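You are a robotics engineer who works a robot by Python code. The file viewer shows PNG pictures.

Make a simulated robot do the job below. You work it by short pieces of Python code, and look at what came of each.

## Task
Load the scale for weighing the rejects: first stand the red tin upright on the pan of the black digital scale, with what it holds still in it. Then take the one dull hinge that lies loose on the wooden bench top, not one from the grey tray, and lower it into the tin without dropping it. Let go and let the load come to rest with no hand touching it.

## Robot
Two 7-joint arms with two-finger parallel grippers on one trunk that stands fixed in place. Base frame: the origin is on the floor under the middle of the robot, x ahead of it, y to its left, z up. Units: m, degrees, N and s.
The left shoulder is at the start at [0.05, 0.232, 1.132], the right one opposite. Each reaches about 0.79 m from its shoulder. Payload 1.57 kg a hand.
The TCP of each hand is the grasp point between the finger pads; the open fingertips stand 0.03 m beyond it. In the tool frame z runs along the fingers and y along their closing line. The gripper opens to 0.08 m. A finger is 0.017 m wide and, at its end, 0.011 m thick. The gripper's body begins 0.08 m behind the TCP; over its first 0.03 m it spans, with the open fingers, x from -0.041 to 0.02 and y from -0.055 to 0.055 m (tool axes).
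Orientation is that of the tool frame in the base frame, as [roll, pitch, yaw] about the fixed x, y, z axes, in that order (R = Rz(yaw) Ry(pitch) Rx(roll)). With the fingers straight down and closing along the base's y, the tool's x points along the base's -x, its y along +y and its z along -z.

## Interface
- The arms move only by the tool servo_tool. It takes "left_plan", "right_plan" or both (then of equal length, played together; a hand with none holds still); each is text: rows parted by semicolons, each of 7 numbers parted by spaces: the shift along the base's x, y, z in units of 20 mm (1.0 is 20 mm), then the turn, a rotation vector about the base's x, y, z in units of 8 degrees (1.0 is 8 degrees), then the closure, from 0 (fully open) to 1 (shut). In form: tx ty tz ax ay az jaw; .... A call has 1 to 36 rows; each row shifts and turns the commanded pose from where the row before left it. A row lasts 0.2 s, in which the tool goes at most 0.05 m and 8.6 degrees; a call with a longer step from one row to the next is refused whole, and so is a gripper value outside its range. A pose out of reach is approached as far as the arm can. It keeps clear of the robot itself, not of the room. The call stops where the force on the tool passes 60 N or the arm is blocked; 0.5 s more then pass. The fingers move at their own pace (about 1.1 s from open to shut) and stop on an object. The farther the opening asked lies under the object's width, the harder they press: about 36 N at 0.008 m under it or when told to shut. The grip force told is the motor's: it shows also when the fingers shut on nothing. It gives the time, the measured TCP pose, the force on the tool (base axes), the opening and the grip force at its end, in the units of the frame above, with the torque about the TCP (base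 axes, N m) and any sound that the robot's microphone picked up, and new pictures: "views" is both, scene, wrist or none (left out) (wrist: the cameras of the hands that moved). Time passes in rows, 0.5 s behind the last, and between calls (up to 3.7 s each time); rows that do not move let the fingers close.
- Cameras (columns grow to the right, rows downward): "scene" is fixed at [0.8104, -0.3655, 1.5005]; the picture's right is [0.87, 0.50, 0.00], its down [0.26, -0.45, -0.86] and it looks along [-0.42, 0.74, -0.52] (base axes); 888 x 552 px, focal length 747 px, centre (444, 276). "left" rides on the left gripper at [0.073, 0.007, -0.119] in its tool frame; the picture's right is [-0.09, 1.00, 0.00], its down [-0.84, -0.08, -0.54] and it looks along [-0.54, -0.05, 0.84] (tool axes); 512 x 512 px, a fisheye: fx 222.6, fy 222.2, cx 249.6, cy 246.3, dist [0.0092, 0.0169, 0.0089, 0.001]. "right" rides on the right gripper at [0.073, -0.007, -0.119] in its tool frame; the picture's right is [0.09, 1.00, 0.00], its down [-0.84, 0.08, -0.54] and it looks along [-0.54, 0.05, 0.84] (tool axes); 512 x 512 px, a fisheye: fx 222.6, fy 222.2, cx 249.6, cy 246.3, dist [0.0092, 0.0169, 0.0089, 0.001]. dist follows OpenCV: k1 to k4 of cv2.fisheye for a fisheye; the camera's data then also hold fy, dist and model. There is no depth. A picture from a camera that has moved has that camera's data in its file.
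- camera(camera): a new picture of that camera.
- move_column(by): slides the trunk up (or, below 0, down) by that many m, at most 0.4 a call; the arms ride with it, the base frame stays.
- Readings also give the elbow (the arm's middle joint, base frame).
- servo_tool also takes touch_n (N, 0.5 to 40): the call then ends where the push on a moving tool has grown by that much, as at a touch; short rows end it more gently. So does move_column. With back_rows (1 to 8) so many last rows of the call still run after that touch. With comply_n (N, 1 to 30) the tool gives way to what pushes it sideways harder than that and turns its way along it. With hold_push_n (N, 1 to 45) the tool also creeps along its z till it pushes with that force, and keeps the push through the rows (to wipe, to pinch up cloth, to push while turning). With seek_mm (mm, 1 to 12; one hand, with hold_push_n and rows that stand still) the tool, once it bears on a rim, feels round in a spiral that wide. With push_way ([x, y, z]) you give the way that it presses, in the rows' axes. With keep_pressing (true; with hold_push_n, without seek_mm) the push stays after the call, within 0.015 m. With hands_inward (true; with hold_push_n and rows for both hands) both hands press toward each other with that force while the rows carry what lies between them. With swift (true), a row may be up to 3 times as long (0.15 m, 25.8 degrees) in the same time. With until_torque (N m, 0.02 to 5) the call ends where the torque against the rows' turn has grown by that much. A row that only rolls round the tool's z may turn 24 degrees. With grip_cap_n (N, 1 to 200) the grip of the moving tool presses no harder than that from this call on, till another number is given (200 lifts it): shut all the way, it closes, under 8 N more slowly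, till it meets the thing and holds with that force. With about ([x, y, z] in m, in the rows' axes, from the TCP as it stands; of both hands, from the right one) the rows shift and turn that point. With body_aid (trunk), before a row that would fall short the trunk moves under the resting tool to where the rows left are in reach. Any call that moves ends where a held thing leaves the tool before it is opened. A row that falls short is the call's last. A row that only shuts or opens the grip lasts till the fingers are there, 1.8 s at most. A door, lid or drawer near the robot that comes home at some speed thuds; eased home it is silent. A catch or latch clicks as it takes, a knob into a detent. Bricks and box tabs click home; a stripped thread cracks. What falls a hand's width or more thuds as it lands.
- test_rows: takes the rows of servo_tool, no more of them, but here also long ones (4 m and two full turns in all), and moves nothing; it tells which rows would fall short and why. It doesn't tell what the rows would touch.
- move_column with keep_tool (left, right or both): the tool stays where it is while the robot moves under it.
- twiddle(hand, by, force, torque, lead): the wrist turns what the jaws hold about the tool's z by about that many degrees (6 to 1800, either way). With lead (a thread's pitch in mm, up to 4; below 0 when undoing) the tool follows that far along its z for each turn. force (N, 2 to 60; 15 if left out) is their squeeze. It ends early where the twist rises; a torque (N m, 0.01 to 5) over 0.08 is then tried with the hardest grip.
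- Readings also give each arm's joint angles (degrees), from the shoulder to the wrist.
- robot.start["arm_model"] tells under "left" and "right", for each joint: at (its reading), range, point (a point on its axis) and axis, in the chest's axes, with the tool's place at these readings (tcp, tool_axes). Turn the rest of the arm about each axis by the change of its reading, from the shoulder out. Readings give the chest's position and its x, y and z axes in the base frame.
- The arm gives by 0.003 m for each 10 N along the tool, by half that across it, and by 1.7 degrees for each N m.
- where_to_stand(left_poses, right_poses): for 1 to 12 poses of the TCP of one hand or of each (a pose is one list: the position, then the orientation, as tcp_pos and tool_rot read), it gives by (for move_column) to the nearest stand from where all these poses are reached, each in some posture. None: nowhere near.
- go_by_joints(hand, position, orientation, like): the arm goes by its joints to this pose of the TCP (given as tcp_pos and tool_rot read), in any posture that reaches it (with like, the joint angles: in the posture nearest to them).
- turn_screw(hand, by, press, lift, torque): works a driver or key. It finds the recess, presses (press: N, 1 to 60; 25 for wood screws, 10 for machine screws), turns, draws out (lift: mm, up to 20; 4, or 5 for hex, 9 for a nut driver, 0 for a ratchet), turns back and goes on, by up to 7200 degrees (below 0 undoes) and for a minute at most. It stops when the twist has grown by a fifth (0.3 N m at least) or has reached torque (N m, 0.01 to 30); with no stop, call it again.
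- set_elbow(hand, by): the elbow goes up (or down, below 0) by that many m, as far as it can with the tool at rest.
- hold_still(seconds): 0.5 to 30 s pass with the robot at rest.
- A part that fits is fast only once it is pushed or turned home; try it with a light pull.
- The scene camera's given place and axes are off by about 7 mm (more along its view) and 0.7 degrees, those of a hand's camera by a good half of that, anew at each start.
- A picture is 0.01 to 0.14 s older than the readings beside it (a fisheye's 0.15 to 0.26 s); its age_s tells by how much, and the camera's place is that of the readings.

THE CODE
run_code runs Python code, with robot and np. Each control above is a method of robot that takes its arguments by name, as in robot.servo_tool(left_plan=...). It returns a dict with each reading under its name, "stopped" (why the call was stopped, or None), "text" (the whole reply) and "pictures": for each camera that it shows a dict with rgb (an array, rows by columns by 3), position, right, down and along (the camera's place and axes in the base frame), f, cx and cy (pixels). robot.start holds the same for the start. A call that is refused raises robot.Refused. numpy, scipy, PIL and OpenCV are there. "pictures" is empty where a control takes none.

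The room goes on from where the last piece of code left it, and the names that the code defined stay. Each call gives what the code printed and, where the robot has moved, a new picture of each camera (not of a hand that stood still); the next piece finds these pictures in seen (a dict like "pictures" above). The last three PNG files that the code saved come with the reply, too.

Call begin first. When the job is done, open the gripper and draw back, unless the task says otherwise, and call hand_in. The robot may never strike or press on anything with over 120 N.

Request:
begin()

```text
The code runs in /workdir/runs/start0.
time: 0.0
left_tcp_pos: [0.274, 0.3055, 1.2405]
left_tool_rot: [-180.0, 0.1, 180.0]
left_contact_force: [0.5, 0.0, -0.1]
left_wrist_torque: [-0.02, 0.04, 0.01]
left_grip_width: 0.0799
left_gripper_force: 0.0
left_joint angles: [2.0, 130.1, 39.1, 101.5, -38.0, 111.7, -143.6]
left_elbow: [0.0589, 0.448, 1.3322]
right_tcp_pos: [0.345, 0.044, 1.239]
right_tool_rot: [179.9, 0.0, -179.9]
right_contact_force: [0.1, 0.1, 0.1]
right_wrist_torque: [0.0, 0.01, -0.03]
right_grip_width: 0.0802
right_gripper_force: 0.0
right_joint angles: [128.3, -2.3, -75.7, 63.8, -57.9, 115.2, -101.6]
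right_elbow: [0.2764, -0.2016, 1.3185]
trunk travel left (down, up): [-0.3, 0.143]
chest position: [-0.0004, -0.0004, 1.1316]
chest axes: [[1.0, 0.0002, 0.0], [-0.0002, 1.0, 0.0], [0.0, 0.0, 1.0]]
at 0 s; pictures: scene, right, left
```

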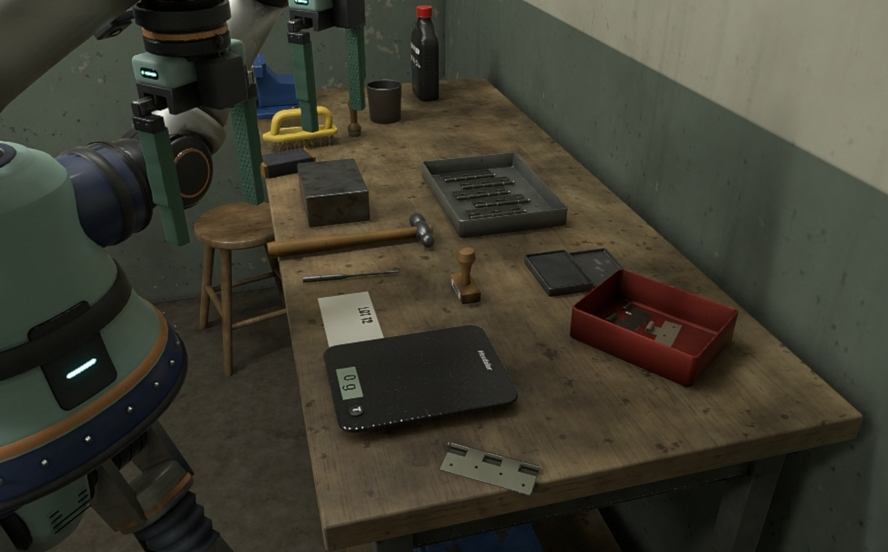

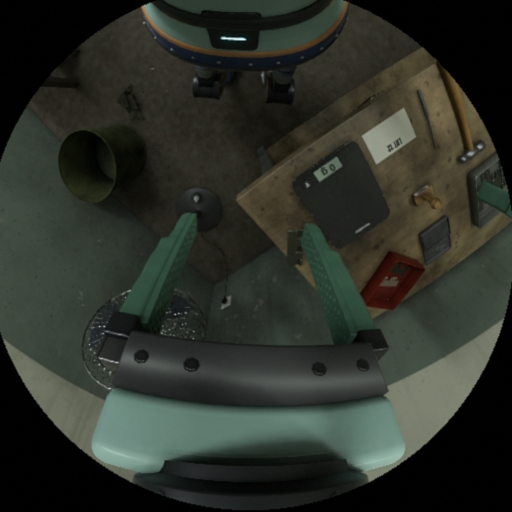

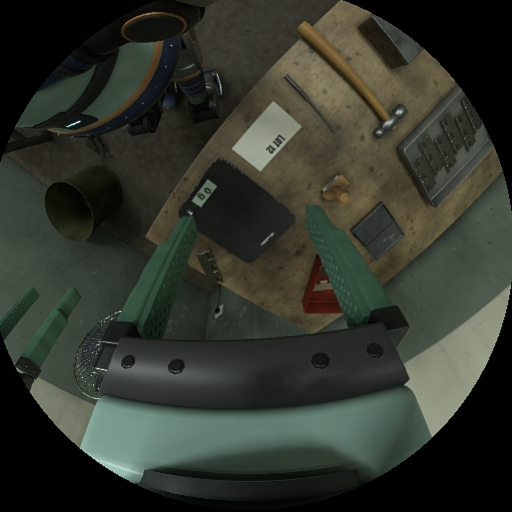

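```python
from PIL import Image
import cv2
print(robot.start.keys())
for k,p in robot.start['pictures'].items():
    print(k,{a:(b if a!='rgb' else b.shape) for a,b in p.items()})
print(robot.start['arm_model'])
P=robot.start['pictures']
Image.fromarray(P['scene']['rgb'][230:552,290:790]).resize((1500,966),Image.LANCZOS).save('a.png')
Image.fromarray(P['left']['rgb'][60:350,130:450]).resize((1280,1160),Image.LANCZOS).save('b.png')
Image.fromarray(P['right']['rgb'][90:330,230:490]).resize((1300,1200),Image.LANCZOS).save('c.png')
```

```text
dict_keys(['stopped', 'text', 'time', 'left_tcp_pos', 'left_tool_rot', 'left_contact_force', 'left_wrist_torque', 'left_grip_width', 'left_gripper_force', 'left_joint angles', 'left_elbow', 'right_tcp_pos', 'right_tool_rot', 'right_contact_force', 'right_wrist_torque', 'right_grip_width', 'right_gripper_force', 'right_joint angles', 'right_elbow', 'trunk travel left (down, up)', 'chest position', 'chest axes', 'pictures', 'arm_model'])
scene {'position': array([ 0.8104, -0.3655,  1.5005]), 'right': array([0.8682, 0.4962, 0.    ]), 'down': array([ 0.2566, -0.4489, -0.8559]), 'along': array([-0.4247,  0.7431, -0.5171]), 'f': 746.9, 'cx': 444.0, 'cy': 276.0, 'age_s': 0.108, 'rgb': (552, 888, 3)}
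right {'position': array([0.272 , 0.0378, 1.3571]), 'right': array([-0.0928,  0.9957, -0.    ]), 'down': array([0.8366, 0.0781, 0.5422]), 'along': array([ 0.5399,  0.0503, -0.8402]), 'f': 222.6, 'cx': 249.6, 'cy': 246.3, 'fy': 222.2, 'dist': array([0.0092, 0.0169, 0.0089, 0.001 ]), 'model': 'fisheye', 'age_s': 0.213, 'rgb': (512, 512, 3)}
left {'position': array([0.201 , 0.3129, 1.3601]), 'right': array([ 9.200e-02,  9.958e-01, -1.000e-04]), 'down': array([ 0.8371, -0.0773,  0.5417]), 'along': array([ 0.5394, -0.05  , -0.8406]), 'f': 222.6, 'cx': 249.6, 'cy': 246.3, 'fy': 222.2, 'dist': array([0.0092, 0.0169, 0.0089, 0.001 ]), 'model': 'fisheye', 'age_s': 0.178, 'rgb': (512, 512, 3)}
{'left': {'at': [2.01, 130.1, 39.06, 101.54, -37.96, 111.7, -143.65], 'range': [[-66.0, 170.0], [-23.0, 147.0], [-147.0, 147.0], [2.0, 144.0], [-164.0, 164.0], [-115.0, 115.0], [-172.0, 172.0]], 'point': [[0.05, 0.1677, 0.0], [0.05, 0.2321, 0.0], [0.048, 0.2997, 0.0569], [0.0585, 0.4493, 0.1997], [0.1294, 0.4124, 0.2481], [0.2744, 0.3057, 0.3198], [0.2744, 0.3057, 0.2648]], 'axis': [[0.0, -1.0, 0.0], [0.9994, 0.0, 0.035], [0.0226, -0.765, -0.6437], [0.6505, 0.5001, -0.5715], [-0.7483, 0.5506, -0.3699], [0.5927, 0.8054, -0.0001], [-0.0001, 0.0002, 1.0]], 'slides': [False, False, False, False, False, False, False], 'tcp': [0.2744, 0.3057, 0.1098], 'tool_axes': [[-1.0, -0.0001, -0.0001], [-0.0001, 1.0, -0.0002], [0.0001, -0.0002, -1.0]]}, 'right': {'at': [128.33, -2.31, -75.7, 63.76, -57.89, 115.16, -101.63], 'range': [[-66.0, 170.0], [-23.0, 147.0], [-147.0, 147.0], [2.0, 144.0], [-164.0, 164.0], [-115.0, 115.0], [-172.0, 172.0]], 'point': [[0.05, -0.1677, 0.0], [0.05, -0.2321, 0.0], [0.1192, -0.2285, 0.0548], [0.2772, -0.2009, 0.1859], [0.3094, -0.1279, 0.2344], [0.3446, 0.0439, 0.3169], [0.3446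, 0.0439, 0.2619]], 'axis': [[0.0, -1.0, 0.0], [0.6202, 0.0, -0.7844], [0.7838, 0.0403, 0.6197], [-0.5932, -0.2468, 0.7663], [0.1817, 0.8863, 0.426], [-0.9796, 0.2008, 0.0], [0.0002, 0.0009, -1.0]], 'slides': [False, False, False, False, False, False, False], 'tcp': [0.3447, 0.0441, 0.1069], 'tool_axes': [[-1.0, -0.0008, -0.0002], [-0.0008, 1.0, 0.0009], [0.0002, 0.0009, -1.0]]}}
at 0 s; pictures: a.png, b.png, c.png
```

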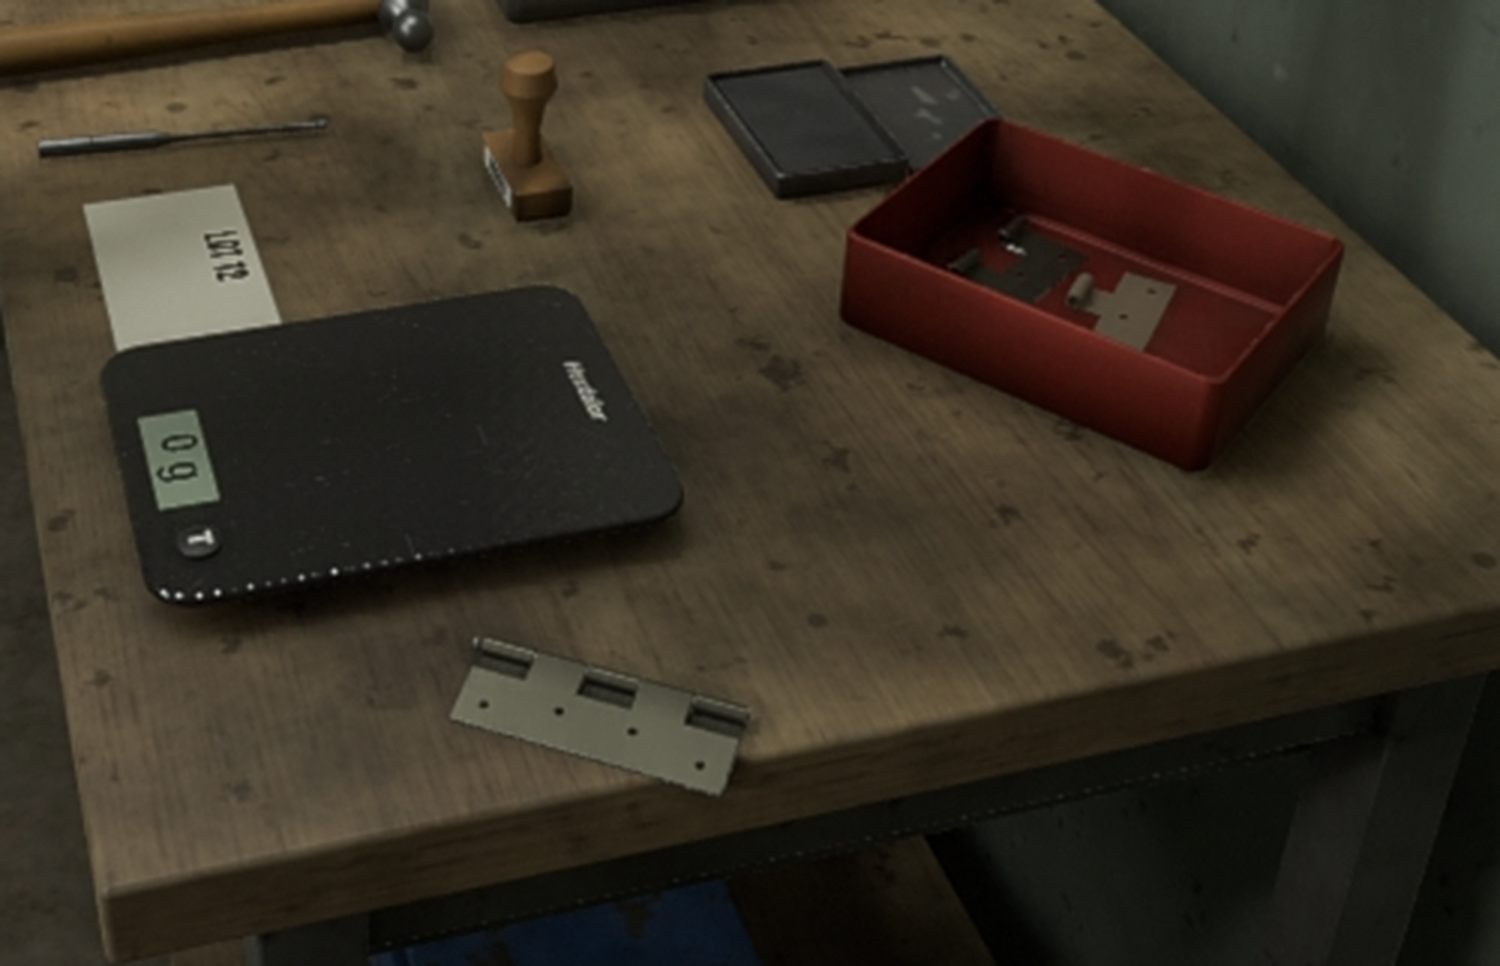

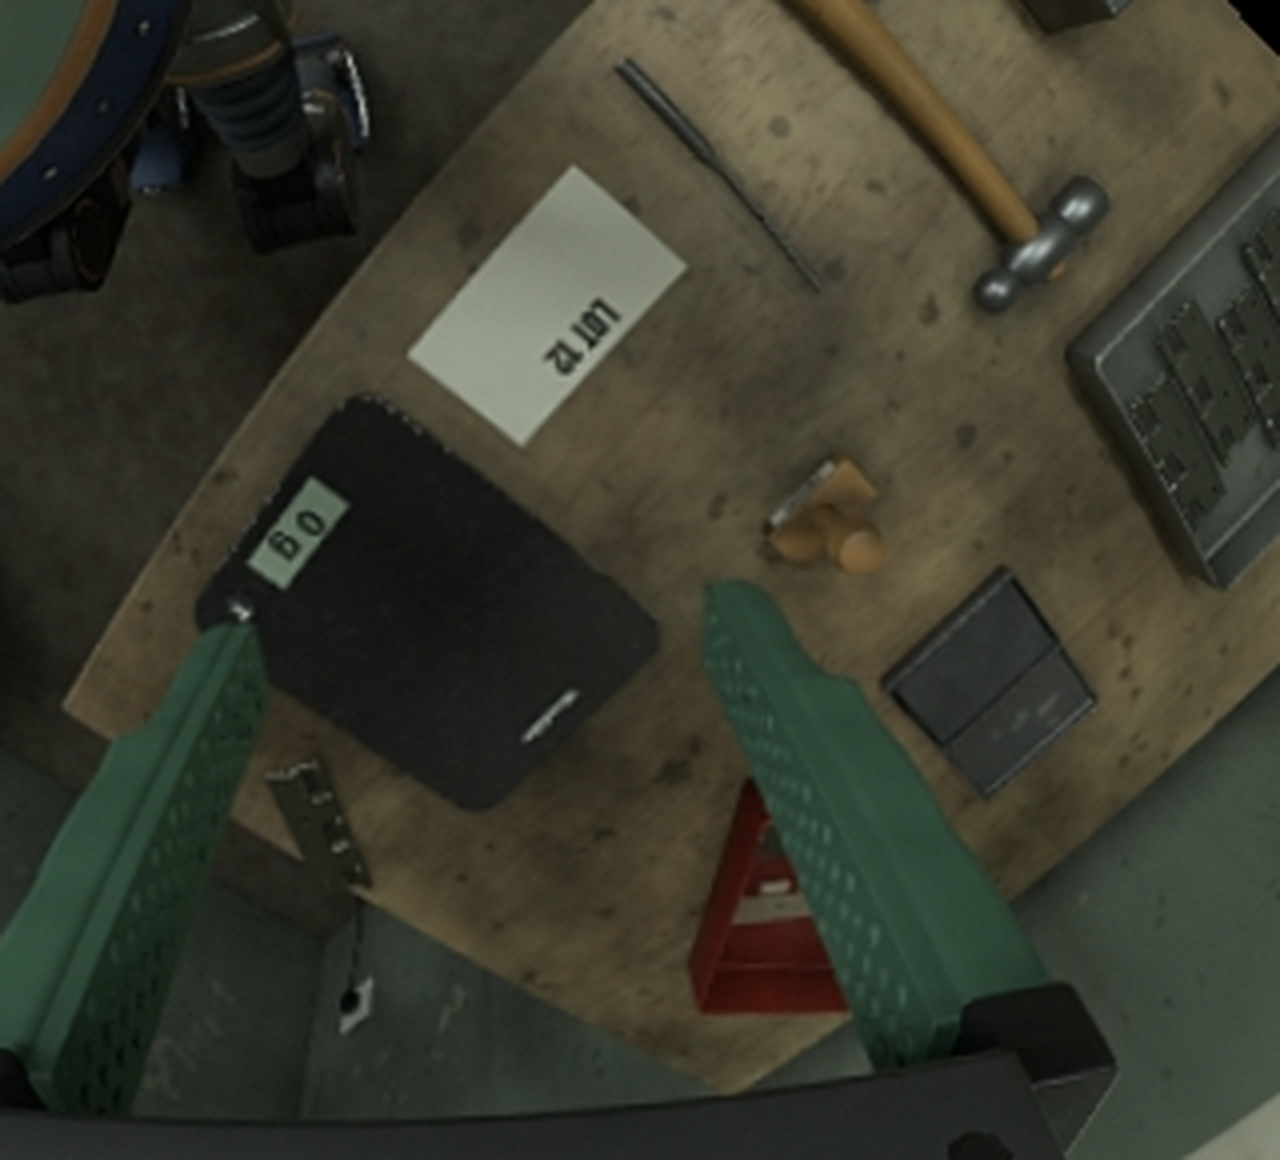

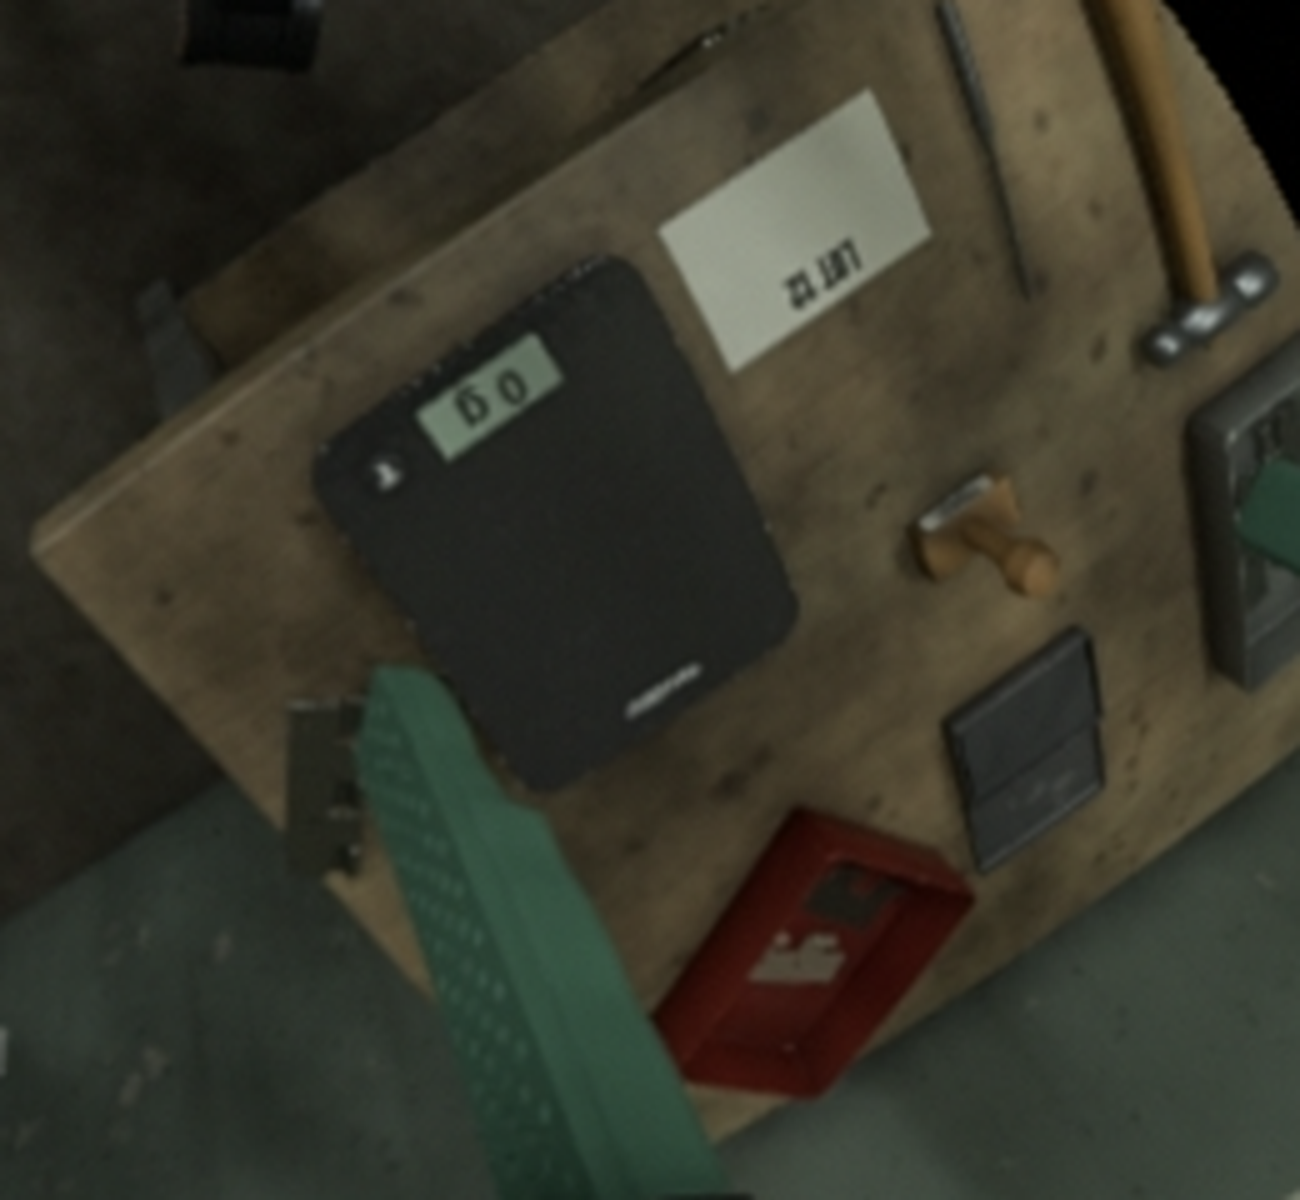

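```python
from scipy.spatial.transform import Rotation as Rot
np.set_printoptions(precision=4,suppress=True)
def ray(c,u,v):
    if c.get('model')=='fisheye':
        x=(u-c['cx'])/c['f'];y=(v-c['cy'])/c['fy']
        td=np.hypot(x,y);k=c['dist'];t=td
        for i in range(20):
            t=t-(t*(1+k[0]*t**2+k[1]*t**4+k[2]*t**6+k[3]*t**8)-td)/(1+3*k[0]*t**2+5*k[1]*t**4+7*k[2]*t**6+9*k[3]*t**8)
        s=np.sin(t)/max(td,1e-9)
        d=np.array([x*s,y*s,np.cos(t)])
    else:
        d=np.array([(u-c['cx'])/c['f'],(v-c['cy'])/c['f'],1.])
    w=d[0]*np.array(c['right'])+d[1]*np.array(c['down'])+d[2]*np.array(c['along'])
    return np.array(c['position']),w/np.linalg.norm(w)
def proj(c,p):
    p=np.asarray(p,float)
    q=p-np.array(c['position'])
    x=q@np.array(c['right']);y=q@np.array(c['down']);z=q@np.array(c['along'])
    if c.get('model')=='fisheye':
        r=np.hypot(x,y);t=np.arctan2(r,z);k=c['dist']
        td=t*(1+k[0]*t**2+k[1]*t**4+k[2]*t**6+k[3]*t**8)
        return np.stack([c['cx']+c['f']*td*x/np.maximum(r,1e-9),c['cy']+c['fy']*td*y/np.maximum(r,1e-9)],-1)
    return np.stack([c['cx']+c['f']*x/z,c['cy']+c['f']*y/z],-1)
def tri(*obs):
    A=np.zeros((3,3));b=np.zeros(3)
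    for c,u,v in obs:
        o,d=ray(c,u,v);M=np.eye(3)-np.outer(d,d);A+=M;b+=M@o
    p=np.linalg.solve(A,b)
    return p,[float(np.round(np.linalg.norm(proj(c,p)-[u,v]),1)) for c,u,v in obs]
def onz(c,u,v,z):
    o,d=ray(c,u,v);return o+d*(z-o[2])/d[2]
S,L,R=P['scene'],P['left'],P['right']
a=lambda u,v:(S,u/3+290-.5,v/3+230-.5)
b=lambda u,v:(L,u/4+130-.5,v/4+60-.5)
c=lambda u,v:(R,u/5+230-.5,v/5+90-.5)
print('paper1',tri(a(85,205),b(573,165),c(869,88)))
print('paper2',tri(a(235,184),b(687,266),c(932,235)))
print('paper3',tri(b(522,445),c(733,374)))
print('paper4',tri(b(408,355),c(658,231)))
print('bench corner',tri(a(105,893),b(65,708),c(33,548)))
print('T',tri(a(200,540),b(238,608),c(386,474)))
print('disp',tri(a(137,417),b(312,477),c(537,333)))
print('disp',tri(a(195,410),b(350,508),c(565,378)))
print('disp',tri(a(220,500),b(282,590),c(448,463)))
print('disp',tri(a(160,509),b(246,562),c(415,410)))
print('logo',tri(a(585,390),b(550,716),c(663,690)))
print('tin',tri(a(992,120),c(974,897)))
print('tin',tri(a(1342,240),c(820,1097)))
print('tin',tri(a(1215,382),b(702,1010)))
print('hinge',tri(a(450,718),b(268,775),c(287,705)))
print('stamp',tri(a(528,62),b(858,552),c(1040,573)))
```

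```text
paper1 (array([0.1724, 0.3647, 0.8903]), [1.6, 2.8, 2.4])
paper2 (array([0.2267, 0.4194, 0.8901]), [1.6, 2.6, 2.6])
paper3 (array([0.3164, 0.3254, 0.9001]), [2.3, 2.1])
paper4 (array([0.2628, 0.2719, 0.9001]), [2.3, 2.2])
bench corner (array([0.4479, 0.0216, 0.893 ]), [1.9, 1.5, 1.3])
T (array([0.3876, 0.1641, 0.915 ]), [1.8, 2.8, 2.7])
disp (array([0.3181, 0.2176, 0.9125]), [1.6, 2.3, 2.6])
disp (array([0.3361, 0.2346, 0.9119]), [1.8, 1.7, 2.2])
disp (array([0.3797, 0.1903, 0.9131]), [1.7, 2.3, 2.6])
disp (array([0.3608, 0.1732, 0.912 ]), [1.8, 2.2, 1.8])
logo (array([0.4742, 0.3302, 0.9111]), [1.7, 1.2, 1.9])
tin (array([0.5666, 0.5876, 0.9433]), [2.9, 1.4])
tin (array([0.7377, 0.5605, 0.9442]), [2.8, 1.1])
tin (array([0.7137, 0.4283, 0.94  ]), [1.2, 0.5])
hinge (array([0.5119, 0.1474, 0.8953]), [0.8, 1.4, 1.7])
stamp (array([0.3603, 0.4876, 0.9651]), [1.5, 1.6, 2.0])
at 0 s; pictures: none, as the robot has not moved
```

```python
for n,z,pts in [('tin rim',0.942,[(848,233),(992,120),(1342,240),(1215,382)]),('tin foot',0.892,[(842,318),(1195,470)]),
  ('hinge',0.895,[(450,718),(722,797),(750,712),(478,638)]),
  ('scale',0.912,[(95,358),(565,280),(692,512),(158,606)]),
  ('bench',0.892,[(105,893),(1500,600),(1100,0),(1500,365),(0,290)])]:
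    Q=np.array([onz(*a(*p),z) for p in pts]);print(n);print(Q, np.linalg.norm(Q-np.roll(Q,-1,0),axis=1), np.degrees(np.arctan2(*(np.roll(Q,-1,0)-Q)[:,[1,0]].T)))
```

```text
tin rim
[[0.5427 0.4523 0.942 ]
 [0.567  0.5814 0.942 ]
 [0.7372 0.557  0.942 ]
 [0.7135 0.4231 0.942 ]] [0.1313 0.172  0.136  0.1734] [  79.339    -8.1479 -100.025   170.2896]
tin foot
[[0.5426 0.457  0.892 ]
 [0.7126 0.4279 0.892 ]] [0.1725 0.1725] [ -9.7127 170.2873]
hinge
[[0.512  0.1466 0.895 ]
 [0.614  0.1615 0.895 ]
 [0.6062 0.2038 0.895 ]
 [0.5006 0.1877 0.895 ]] [0.103  0.0431 0.1068 0.0427] [   8.3096  100.3666 -171.3237  -74.4577]
scale
[[0.2788 0.2398 0.912 ]
 [0.4296 0.3948 0.912 ]
 [0.5484 0.2763 0.912 ]
 [0.396  0.1271 0.912 ]] [0.2163 0.1678 0.2133 0.1626] [  45.7894  -44.9435 -135.63    136.0984]
bench
[[0.4496 0.0221 0.892 ]
 [0.8364 0.4075 0.892 ]
 [0.5558 0.831  0.892 ]
 [0.8132 0.57   0.892 ]
 [0.1887 0.2808 0.892 ]] [0.5461 0.508  0.3665 0.6882 0.3674] [  44.8906  123.5309  -45.3984 -155.1488  -44.7611]
at 0 s; pictures: none, as the robot has not moved
```

```python
print('fan base',onz(R,198,208,0.03))
print('fan head',tri((R,145,340),(L,112,358)))
st=dict(robot.start)
def upd(r):
    for k,v in r.items():
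        if k not in('pictures',): st[k]=v
    return r
def pose(h):
    return np.array(st[h+'_tcp_pos'],float),Rot.from_euler('xyz',st[h+'_tool_rot'],degrees=True)
DOWN=Rot.from_matrix(np.diag([-1.,1,-1]))
def ori(yaw,tilt=0):
    # tilt>0: fingers point ahead along the heading yaw
    return Rot.from_euler('z',yaw,degrees=True)*Rot.from_euler('y',-tilt,degrees=True)*DOWN
jaw={'left':0.,'right':0.}
def rows(h,p,Rg=None,j=None,step=0.02,astep=5,ease=True,tail=0,frm=None):
    p0,R0=frm if frm is not None else pose(h)
    if j is None:j=jaw[h]
    d=np.array(p,float)-p0
    rv=np.zeros(3) if Rg is None else np.degrees((Rg*R0.inv()).as_rotvec())
    k=1.5 if ease else 1
    n=int(max(1,np.ceil(k*np.linalg.norm(d)/step),np.ceil(k*np.linalg.norm(rv)/astep)))
    n=min(n,36-tail)
    t=np.linspace(0,1,n+1)
    s=np.diff(3*t**2-2*t**3) if ease else np.diff(t)
    out=[list(d*x/0.02)+list(rv*x/8)+[j] for x in s]+[[0]*6+[j]]*tail
    return '; '.join(' '.join('%.5f'%v for v in r) for r in out)
def show(r,h):
    print('stopped:',r['stopped'],'t',r.get('time'))
    for k in ['tcp_pos','tool_rot','contact_force','wrist_torque','grip_width','gripper_force','joint angles','elbow']:
        print(' ',k,r.get(h+'_'+k),end=';')
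    print()
    for l in r['text'].split('\n'):
        if not l.startswith(('left_','right_','time','chest axes','trunk travel')): print('  >',l)
def move(h,p,Rg=None,j=None,step=0.02,astep=5,ease=True,tail=0,quiet=False,**kw):
    plan=rows(h,p,Rg,j,step,astep,ease,tail)
    if j is not None: jaw[h]=j
    r=upd(robot.servo_tool(**{h+'_plan':plan},**kw))
    if not quiet: show(r,h)
    return r
def test(h,p,Rg=None,frm=None):
    print(robot.test_rows(**{h+'_plan':rows(h,p,Rg,step=0.04,astep=8,ease=False,frm=frm)})['text'])
print(ori(-9,25).as_matrix())
test('right',[0.30,-0.16,1.239],ori(0))
test('left',[0.56,0.47,1.10],ori(-9,0))
test('left',[0.628,0.44,0.94],ori(-9,25))
```

```text
fan base [ 0.8585 -0.2468  0.03  ]
fan head (array([ 0.7671, -0.1843,  1.0732]), [1.2, 1.0])
[[-0.8951  0.1564  0.4174]
 [ 0.1418  0.9877 -0.0661]
 [-0.4226  0.     -0.9063]]
every row is in reach
left hand would fall short: row 7, 8, 9 (row 7: joint 6, 7 at its end (1 is at the shoulder); short by 0.04 m and 1.0 degrees; the last pose is in reach with the trunk moved by 0.05 m; with body_aid the robot looks for a place from which the rows are in reach)
left hand would fall short: row 11, 12, 13 (row 11: joint 1, 7 at its end (1 is at the shoulder); short by 0.014 m and 1.0 degrees; another posture of the arm reaches the last pose; with body_aid the robot looks for a place from which the rows are in reach)
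at 0 s; pictures: scene
```

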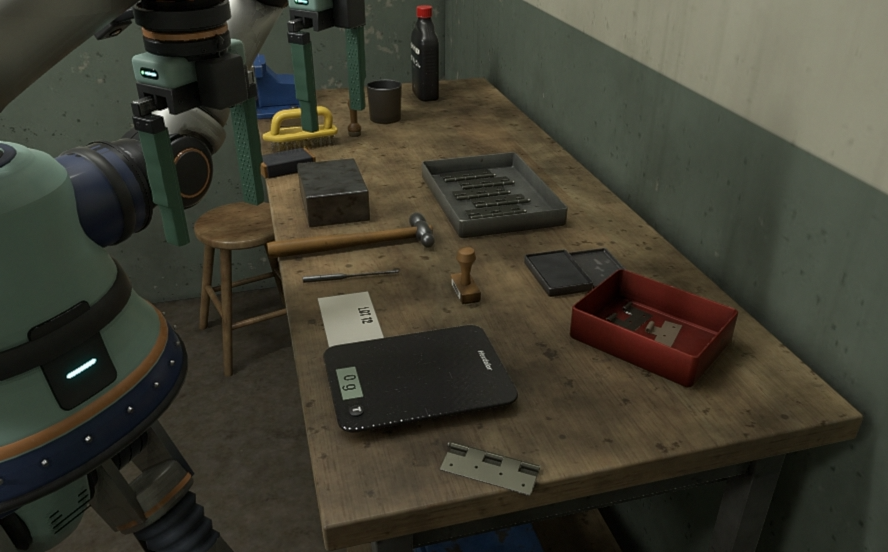

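```python
from scipy.optimize import least_squares
AM=robot.start['arm_model']
def fk(h,q,chest=None,allp=False):
    m=AM[h];ch=np.array(st['chest position'] if chest is None else chest)
    Rm=np.eye(3);t=np.zeros(3);pts=[]
    for i in range(7):
        p=np.array(m['point'][i]);ax=np.array(m['axis'][i]);ax=ax/np.linalg.norm(ax)
        pts.append(Rm@p+t+ch)
        Ri=Rot.from_rotvec(ax*np.radians(q[i]-m['at'][i])).as_matrix()
        t=t+Rm@(p-Ri@p);Rm=Rm@Ri
    pos=Rm@np.array(m['tcp'])+t+ch
    Rt=Rot.from_matrix(Rm@np.array(m['tool_axes']).T)
    return (pos,Rt,pts) if allp else (pos,Rt)
def ik(h,p,Rg,q0,chest=None,w=1e-4):
    rg=np.array(AM[h]['range'])
    def f(q):
        pp,RR=fk(h,q,chest)
        return np.r_[(pp-p),0.2*(RR*Rg.inv()).as_rotvec(),w*np.radians(q-q0)]
    s=least_squares(f,np.clip(q0,rg[:,0]+1,rg[:,1]-1),bounds=(rg[:,0],rg[:,1]),max_nfev=60)
    return s.x,np.linalg.norm(s.fun[:6])
rng=np.random.default_rng(0)
def sols(h,p,Rg,n=14,chest=None):
    rg=np.array(AM[h]['range']);out=[]
    for i in range(n):
        q,e=ik(h,np.array(p),Rg,rng.uniform(rg[:,0],rg[:,1])*0.8,chest)
        if e<1e-3: out.append((np.min(np.minimum(q-rg[:,0],rg[:,1]-q)),q))
    for m,q in sorted(out,key=lambda x:-x[0])[:8]:
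        print('  ',round(m),np.round(q),'elbow',np.round(fk(h,q,chest,True)[2][3],2))
for nm,p,Rg in [('tin',[0.628,0.44,0.945],ori(-9,25)),('scale45',[0.473,0.226,0.965],ori(45,25)),('scale-45',[0.379,0.225,0.965],ori(-45,25)),('hinge',[0.558,0.175,0.922],ori(9,0))]:
    print(nm);sols('left',p,Rg)
```

```text
tin
   32 [ 68.  42. -38.  52.  58. -83. -12.] elbow [0.27 0.42 1.06]
   27 [ 64.  36. -20.  52.  44. -88. -17.] elbow [0.28 0.4  1.04]
   23 [ 62.  30.  -6.  52.  31. -92. -22.] elbow [0.29 0.38 1.03]
   22 [ 96.  -1. 101.  52. -79. -73. -64.] elbow [0.34 0.25 1.16]
   19 [ 65.  16.  23.  52.   0. -96. -36.] elbow [0.31 0.32 1.03]
   12 [  63.   32.   -9.   52. -146.   91.  160.] elbow [0.28 0.38 1.03]
   12 [  63.   33.  -12.   52. -144.   91.  160.] elbow [0.28 0.39 1.03]
   6 [ 112.    9.  141.   52. -121.  -54.  -60.] elbow [0.32 0.29 1.22]
scale45
   30 [ 114.   39. -115.  109.   81.  -85.  113.] elbow [0.27 0.4  1.22]
   8 [  84.   42.  -78.  109. -116.  107.  -74.] elbow [0.28 0.41 1.11]
   8 [  84.   42.  -78.  109. -116.  107.  -74.] elbow [0.28 0.41 1.11]
   1 [-55. 146.  51. 109.  88. -74. 114.] elbow [0.26 0.38 1.27]
   0 [  73.   39.  -65.  109.   56. -115.  101.] elbow [0.28 0.4  1.07]
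   0 [  73.   39.  -65.  109.   56. -115.  101.] elbow [0.28 0.4  1.07]
scale-45
   12 [ 71.  74. -64. 132.  87. -75.  12.] elbow [0.14 0.51 1.11]
   12 [ 62.  73. -54. 132.  85. -78.  11.] elbow [0.15 0.51 1.09]
   9 [-19. 138.   7. 132. 121. -24.  -4.] elbow [0.14 0.43 1.33]
   4 [ 115.   75. -112.  132.  -89.   63. -168.] elbow [0.14 0.51 1.16]
   1 [-19. 142.   5. 132. -53.  21. 171.] elbow [0.14 0.41 1.35]
   0 [-19. 141.   6. 132. -54.  22. 172.] elbow [0.14 0.42 1.34]
   0 [-66. 105.  69. 132.  91. -63.  12.] elbow [0.14 0.51 1.16]
hinge
   35 [ 102.   23. -112.   64.  108.  -79.   46.] elbow [0.32 0.33 1.18]
   32 [  98.   24. -105.   64.  102.  -83.   47.] elbow [0.32 0.34 1.16]
   30 [  95.   25. -100.   64.  -82.   85. -132.] elbow [0.32 0.34 1.15]
   27 [ 92.  25. -94.  64.  93. -88.  48.] elbow [0.32 0.34 1.14]
   25 [ 90.  25. -90.  64.  90. -90.  48.] elbow [0.32 0.34 1.13]
   11 [  76.   22.  -62.   64.   68. -104.   45.] elbow [0.32 0.33 1.07]
   0 [  65.   13.  -37.   64.   44. -115.   37.] elbow [0.32 0.29 1.02]
at 0 s; pictures: none, as the robot has not moved
```

```python
r=move('right',[0.30,-0.17,1.239],ori(0),step=0.03)
q0=np.array(st['left_joint angles'])
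q1,e=ik('left',np.array([0.45,0.38,1.17]),ori(-9,15),np.array([100,45,-80,70,80,-70,20.]));print(q1,e)
for t in np.linspace(0,1,11):
    p,Rr,pts=fk('left',q0+(q1-q0)*t,None,True);print(round(t,1),p,'z',Rr.as_matrix()[:,2],'elbow',pts[3],'wrist',pts[5])
```

```text
stopped: None t 2.6
  tcp_pos [0.3005, -0.1691, 1.239];  tool_rot [179.9, 0.1, -179.9];  contact_force [-0.5, 0.4, -0.4];  wrist_torque [0.01, 0.02, 0.02];  grip_width 0.0802;  gripper_force 0.1;  joint angles [145.7, 39.4, -95.6, 98.6, -41.0, 111.3, -113.2];  elbow [0.1856, -0.404, 1.3298];
  > right joints allow a turn about the tool's z of: [300.0, -60.0]
  > chest position: [0.0002, 0.0001, 1.1327]
[ 123.2106   62.7944  -87.8346   86.5654   99.7937 -107.9143   17.1925] 2.8135383981617426e-06
0.0 [0.2747 0.3058 1.2416] z [-0.0005 -0.0007 -1.    ] elbow [0.0588 0.4498 1.332 ] wrist [0.2748 0.3059 1.4516]
0.1 [0.3043 0.2713 1.2762] z [ 0.2508 -0.5118 -0.8217] elbow [0.0263 0.4736 1.3009] wrist [0.2517 0.3788 1.4488]
0.2 [0.3334 0.2731 1.3566] z [ 0.4743 -0.808  -0.3496] elbow [0.0075 0.4935 1.2631] wrist [0.2338 0.4428 1.43  ]
0.3 [0.3559 0.3318 1.442 ] z [ 0.61   -0.7667  0.2003] elbow [0.0036 0.5091 1.2236] wrist [0.2279 0.4928 1.4   ]
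0.4 [0.3816 0.4312 1.4863] z [ 0.6879 -0.4474  0.5715] elbow [0.0141 0.5199 1.1877] wrist [0.2372 0.5252 1.3663]
0.5 [0.4244 0.5269 1.4681] z [ 0.7795 -0.0547  0.6241] elbow [0.0367 0.5258 1.1601] wrist [0.2607 0.5384 1.3371]
0.6 [0.483  0.574  1.4002] z [0.9005 0.197  0.3877] elbow [0.0676 0.5266 1.1444] wrist [0.2939 0.5326 1.3188]
0.7 [0.5349 0.5561 1.3134] z [ 0.9759  0.2182 -0.0061] elbow [0.1021 0.5226 1.1427] wrist [0.33   0.5103 1.3146]
0.8 [0.5516 0.4928 1.2359] z [ 0.9028  0.0831 -0.422 ] elbow [0.135  0.514  1.1554] wrist [0.362  0.4753 1.3245]
0.9 [0.5201 0.4234 1.1848] z [ 0.6435 -0.0452 -0.7641] elbow [0.1614 0.5013 1.181 ] wrist [0.385  0.4328 1.3452]
1.0 [0.45 0.38 1.17] z [ 0.2556 -0.0405 -0.9659] elbow [0.1773 0.485  1.2167] wrist [0.3963 0.3885 1.3728]
at 3 s; pictures: scene, right
```

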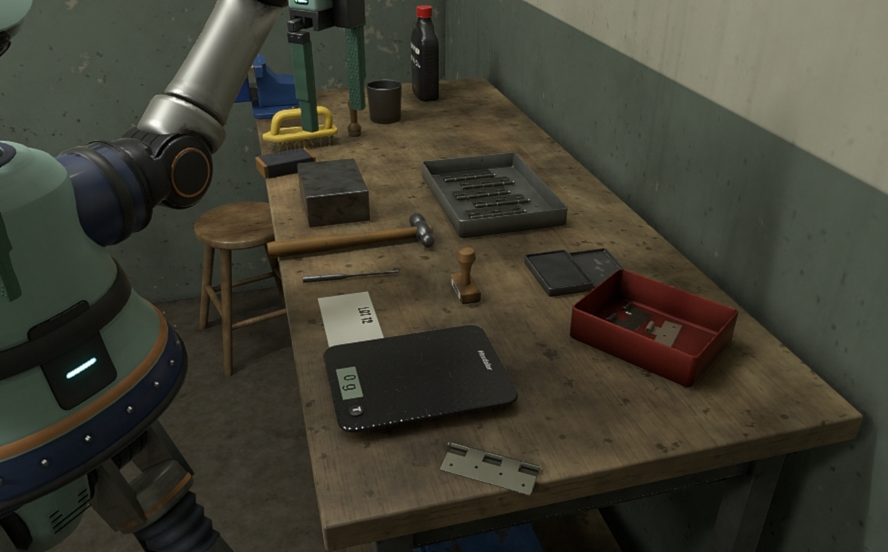

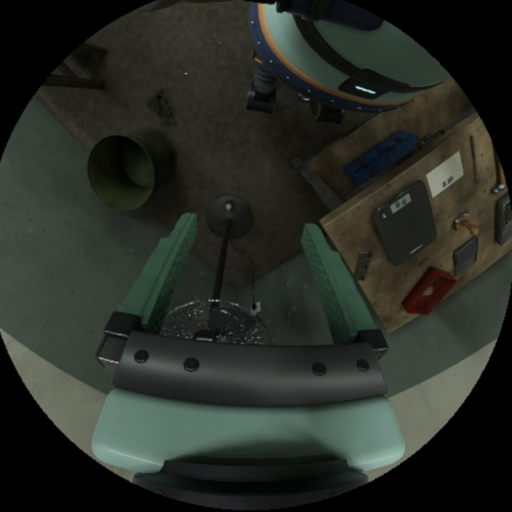

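```python
def eul(Rg): return [float(x) for x in Rg.as_euler('xyz',degrees=True)]
try:
    r=upd(robot.go_by_joints(hand='left',position=[0.45,0.38,1.17],orientation=eul(ori(-9,15)),like=[float(x) for x in q1]))
    show(r,'left')
except robot.Refused as e: print('refused',e)
```

```text
stopped: None t 8.4
  tcp_pos [0.4493, 0.3798, 1.1708];  tool_rot [179.9, 14.9, 171.0];  contact_force [-0.4, 1.6, -0.3];  wrist_torque [-0.04, 0.02, 0.0];  grip_width 0.0799;  gripper_force 0.0;  joint angles [119.4, 62.3, -82.3, 86.3, 97.8, -110.1, 17.6];  elbow [0.1832, 0.4833, 1.2114];
  > chest position: [-0.0007, 0.0008, 1.1307]
at 8 s; pictures: scene, left
```

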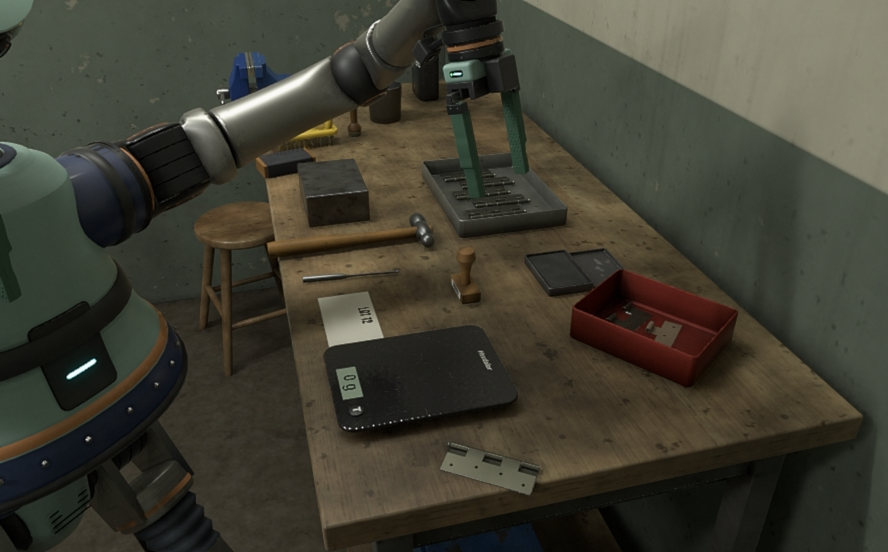

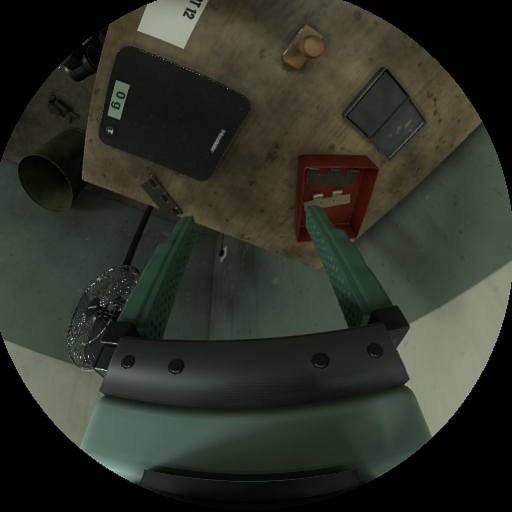

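```python
V={}
V['l1']=seen['left'];V['s1']=seen['scene']
test('left',[0.60,0.48,1.05],ori(-9,20))
r=move('left',[0.60,0.48,1.05],ori(-9,20),step=0.025,tail=2)
V['l2']=robot.camera(camera='left')['pictures']['left']
def crop(c,x0,y0,x1,y1,s,name,pts=None,gain=1.0):
    im=np.clip(c['rgb'][y0:y1,x0:x1].astype(float)*gain,0,255).astype(np.uint8)
    im=np.array(Image.fromarray(im).resize(((x1-x0)*s,(y1-y0)*s),Image.BICUBIC))
    if pts is not None:
        for p in pts:
            u,v=proj(c,p);cv2.circle(im,(int((u+.5-x0)*s),int((v+.5-y0)*s)),2,(0,255,255),-1)
    Image.fromarray(im).save(name)
    return lambda u,v:(c,u/s+x0-.5,v/s+y0-.5)
f2=crop(V['l2'],150,60,390,300,5,'a.png',gain=1.6)
f1=crop(V['l1'],270,130,400,260,8,'b.png',gain=1.6)
```

```text
every row is in reach
stopped: None t 11.7
  tcp_pos [0.6032, 0.4804, 1.049];  tool_rot [-179.8, 20.0, 171.0];  contact_force [0.5, 0.5, -0.6];  wrist_torque [0.0, 0.03, -0.04];  grip_width 0.0799;  gripper_force 0.0;  joint angles [101.6, 47.0, -85.3, 39.3, 90.7, -85.4, -16.6];  elbow [0.2582, 0.4359, 1.1778];
  > left joints allow a turn about the tool's z of: [150.0, -190.0]
  > chest position: [-0.0001, 0.0004, 1.1337]
at 12 s; pictures: scene, left, a.png, b.png
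```

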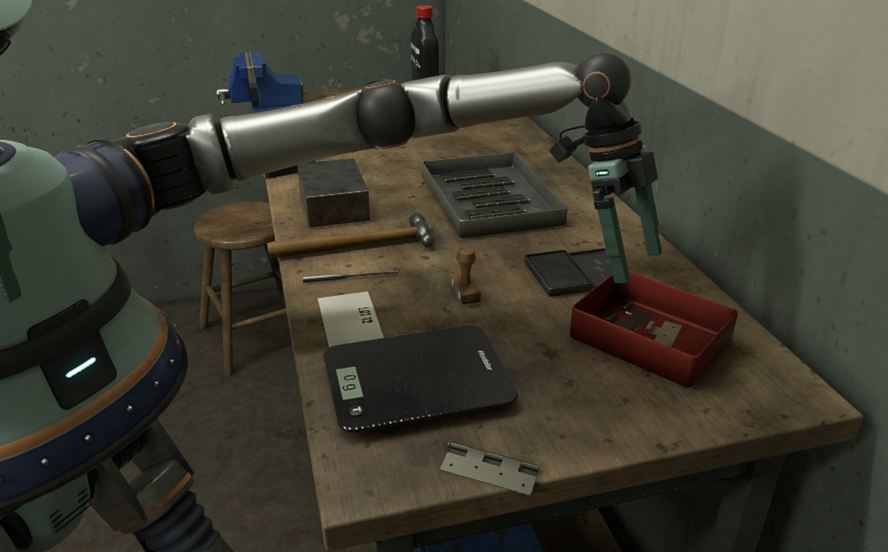

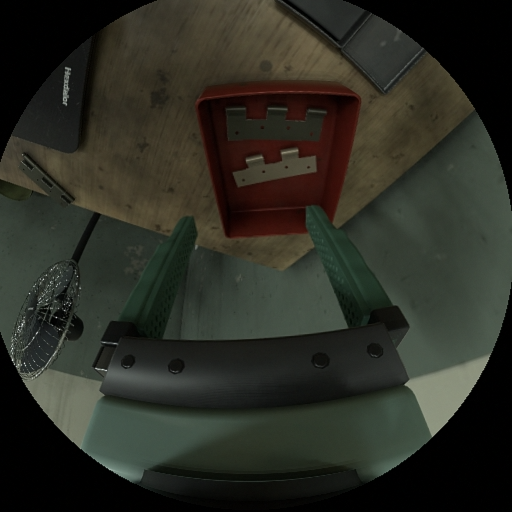

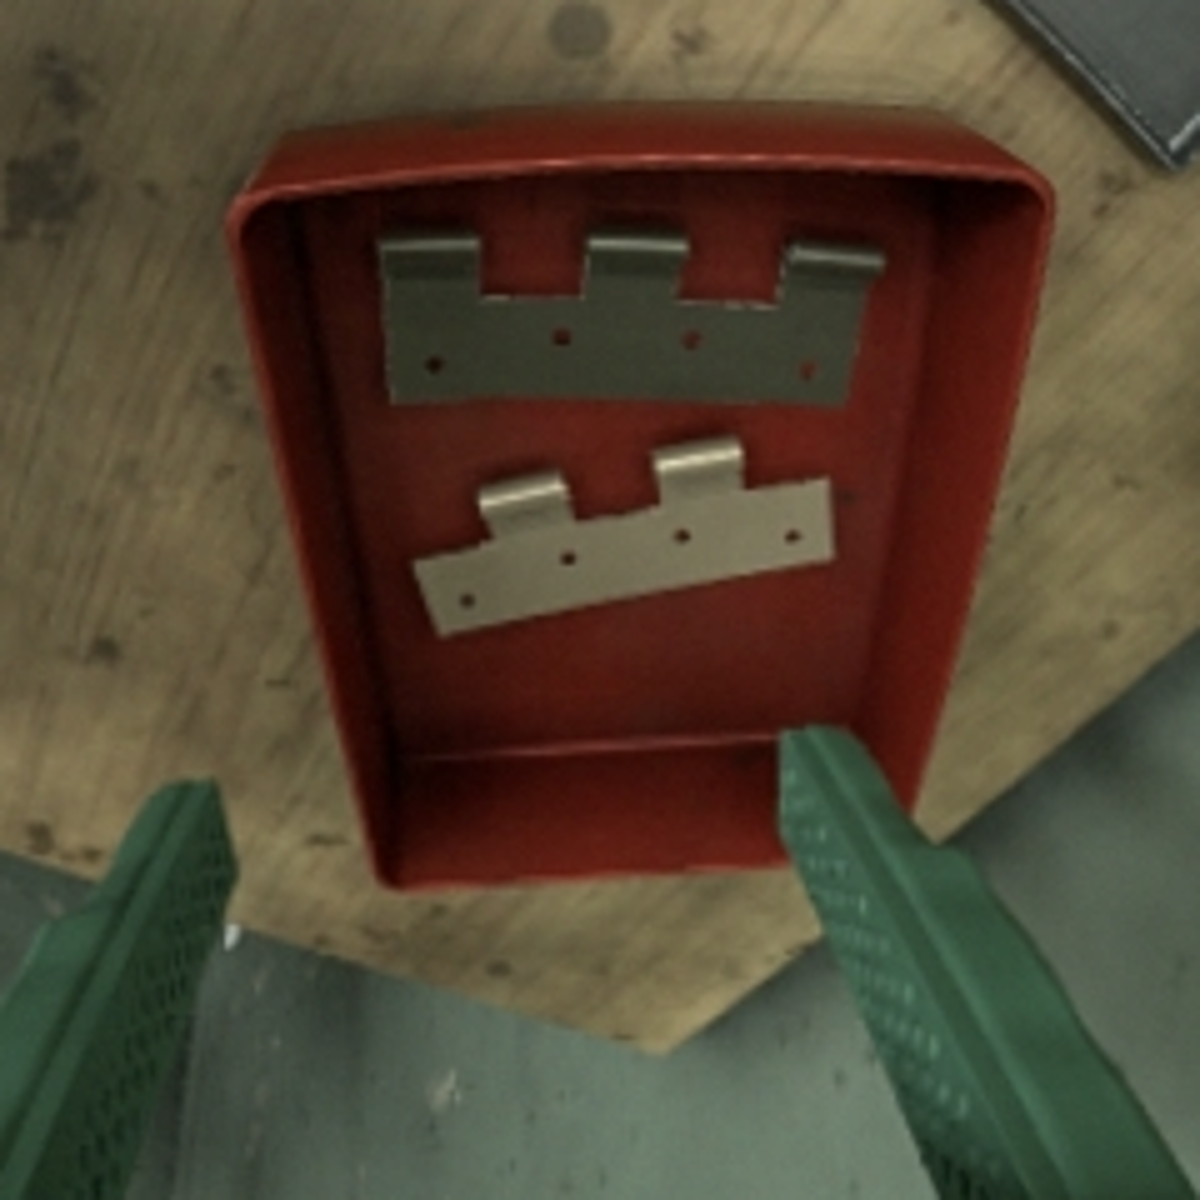

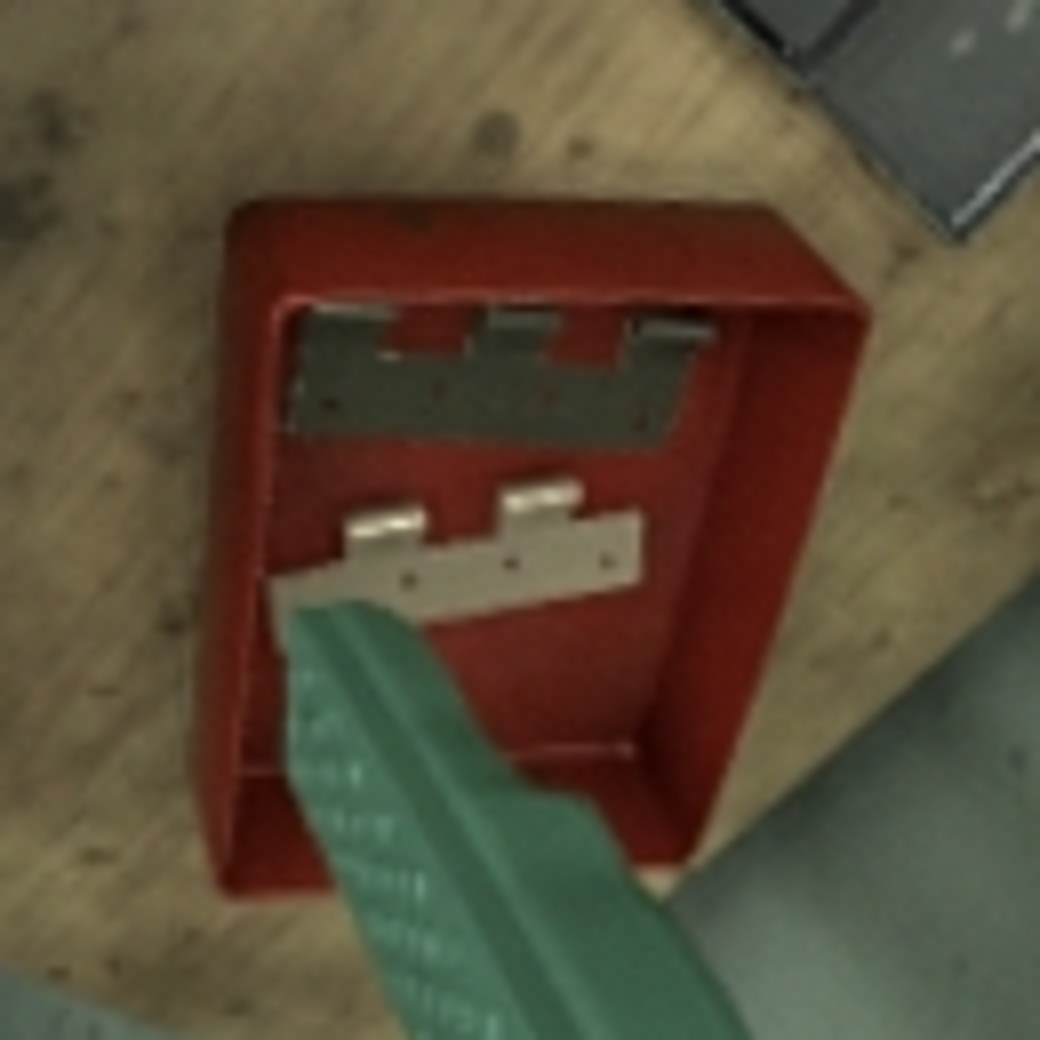

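```python
print('corner NR',tri(f2(238,205),f1(283,302)), tri(f2(238,205),f1(283,302),a(848,233)))
print('corner NL',tri(f2(1045,183),f1(866,308)), tri(f2(1045,183),f1(866,308),a(992,120)))
print('corner FR',tri(f2(385,884),f1(224,890)), tri(f2(385,884),f1(224,890),a(1215,382)))
for u,v in [((434,365),(332,405)),((691,340),(547,395)),((808,370),(640,420)),((568,558),(409,580)),((682,536),(511,563)),((793,537),(607,560))]:
    print('hole',tri(f2(*u),f1(*v)))
print('spot',tri(f2(580,32),f1(496,134)))
print('corner bench',tri(f2(662,1054),(V['l1'],321,269)))
for z in (0.940,0.945):
    W=np.array([onz(*f2(u,v),z) for u,v in [(233,240),(270,395),(318,620),(375,865)]]);print('right wall',W)
    W=np.array([onz(*f2(u,v),z) for u,v in [(1050,220),(1020,390),(970,600),(918,800)]]);print('left wall',W)
    W=np.array([onz(*f2(u,v),z) for u,v in [(280,192),(640,160),(1010,172),(410,888),(780,868)]]);print('short',W)
for u,v in [(390,403),(845,404),(441,638),(835,556),(415,560),(400,757),(770,740)]: print(onz(*f2(u,v),0.895))
```

```text
corner NR (array([0.5328, 0.4578, 0.9499]), [1.1, 0.5]) (array([0.5382, 0.4575, 0.9389]), [4.6, 1.6, 2.0])
corner NL (array([0.5578, 0.5931, 0.9454]), [1.3, 0.7]) (array([0.5631, 0.5987, 0.9333]), [1.5, 1.5, 0.9])
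corner FR (array([0.6987, 0.4288, 0.9542]), [0.6, 0.3]) (array([0.7128, 0.4264, 0.9411]), [2.3, 1.6, 1.0])
hole (array([0.5879, 0.4743, 0.9077]), [1.3, 0.7])
hole (array([0.5957, 0.5292, 0.9067]), [1.1, 0.6])
hole (array([0.6074, 0.5542, 0.9071]), [1.3, 0.7])
hole (array([0.6441, 0.4912, 0.9096]), [1.0, 0.6])
hole (array([0.6442, 0.519 , 0.9098]), [1.0, 0.6])
hole (array([0.6496, 0.5461, 0.9095]), [1.5, 0.9])
spot (array([0.5272, 0.5204, 0.8986]), [1.2, 0.7])
corner bench (array([0.8463, 0.4844, 0.9323]), [1.2, 0.9])
right wall [[0.5414 0.4515 0.94  ]
 [0.5727 0.4468 0.94  ]
 [0.6264 0.437  0.94  ]
 [0.7073 0.4226 0.94  ]]
left wall [[0.5673 0.5954 0.94  ]
 [0.6029 0.5898 0.94  ]
 [0.6552 0.5802 0.94  ]
 [0.7205 0.5694 0.94  ]]
short [[0.5357 0.4623 0.94  ]
 [0.5461 0.5221 0.94  ]
 [0.5573 0.5875 0.94  ]
 [0.7193 0.4287 0.94  ]
 [0.739  0.53   0.94  ]]
right wall [[0.5402 0.4529 0.945 ]
 [0.5707 0.4483 0.945 ]
 [0.623  0.4388 0.945 ]
 [0.7019 0.4247 0.945 ]]
left wall [[0.5654 0.5931 0.945 ]
 [0.6001 0.5877 0.945 ]
 [0.6511 0.5783 0.945 ]
 [0.7147 0.5677 0.945 ]]
short [[0.5347 0.4634 0.945 ]
 [0.5448 0.5216 0.945 ]
 [0.5557 0.5854 0.945 ]
 [0.7136 0.4307 0.945 ]
 [0.7328 0.5294 0.945 ]]
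[0.601  0.4593 0.895 ]
[0.6252 0.564  0.895 ]
[0.6718 0.4512 0.895 ]
[0.6699 0.5588 0.895 ]
[0.6455 0.4519 0.895 ]
[0.7113 0.427  0.895 ]
[0.7333 0.5361 0.895 ]
at 12 s; pictures: none, as the robot has not moved
```

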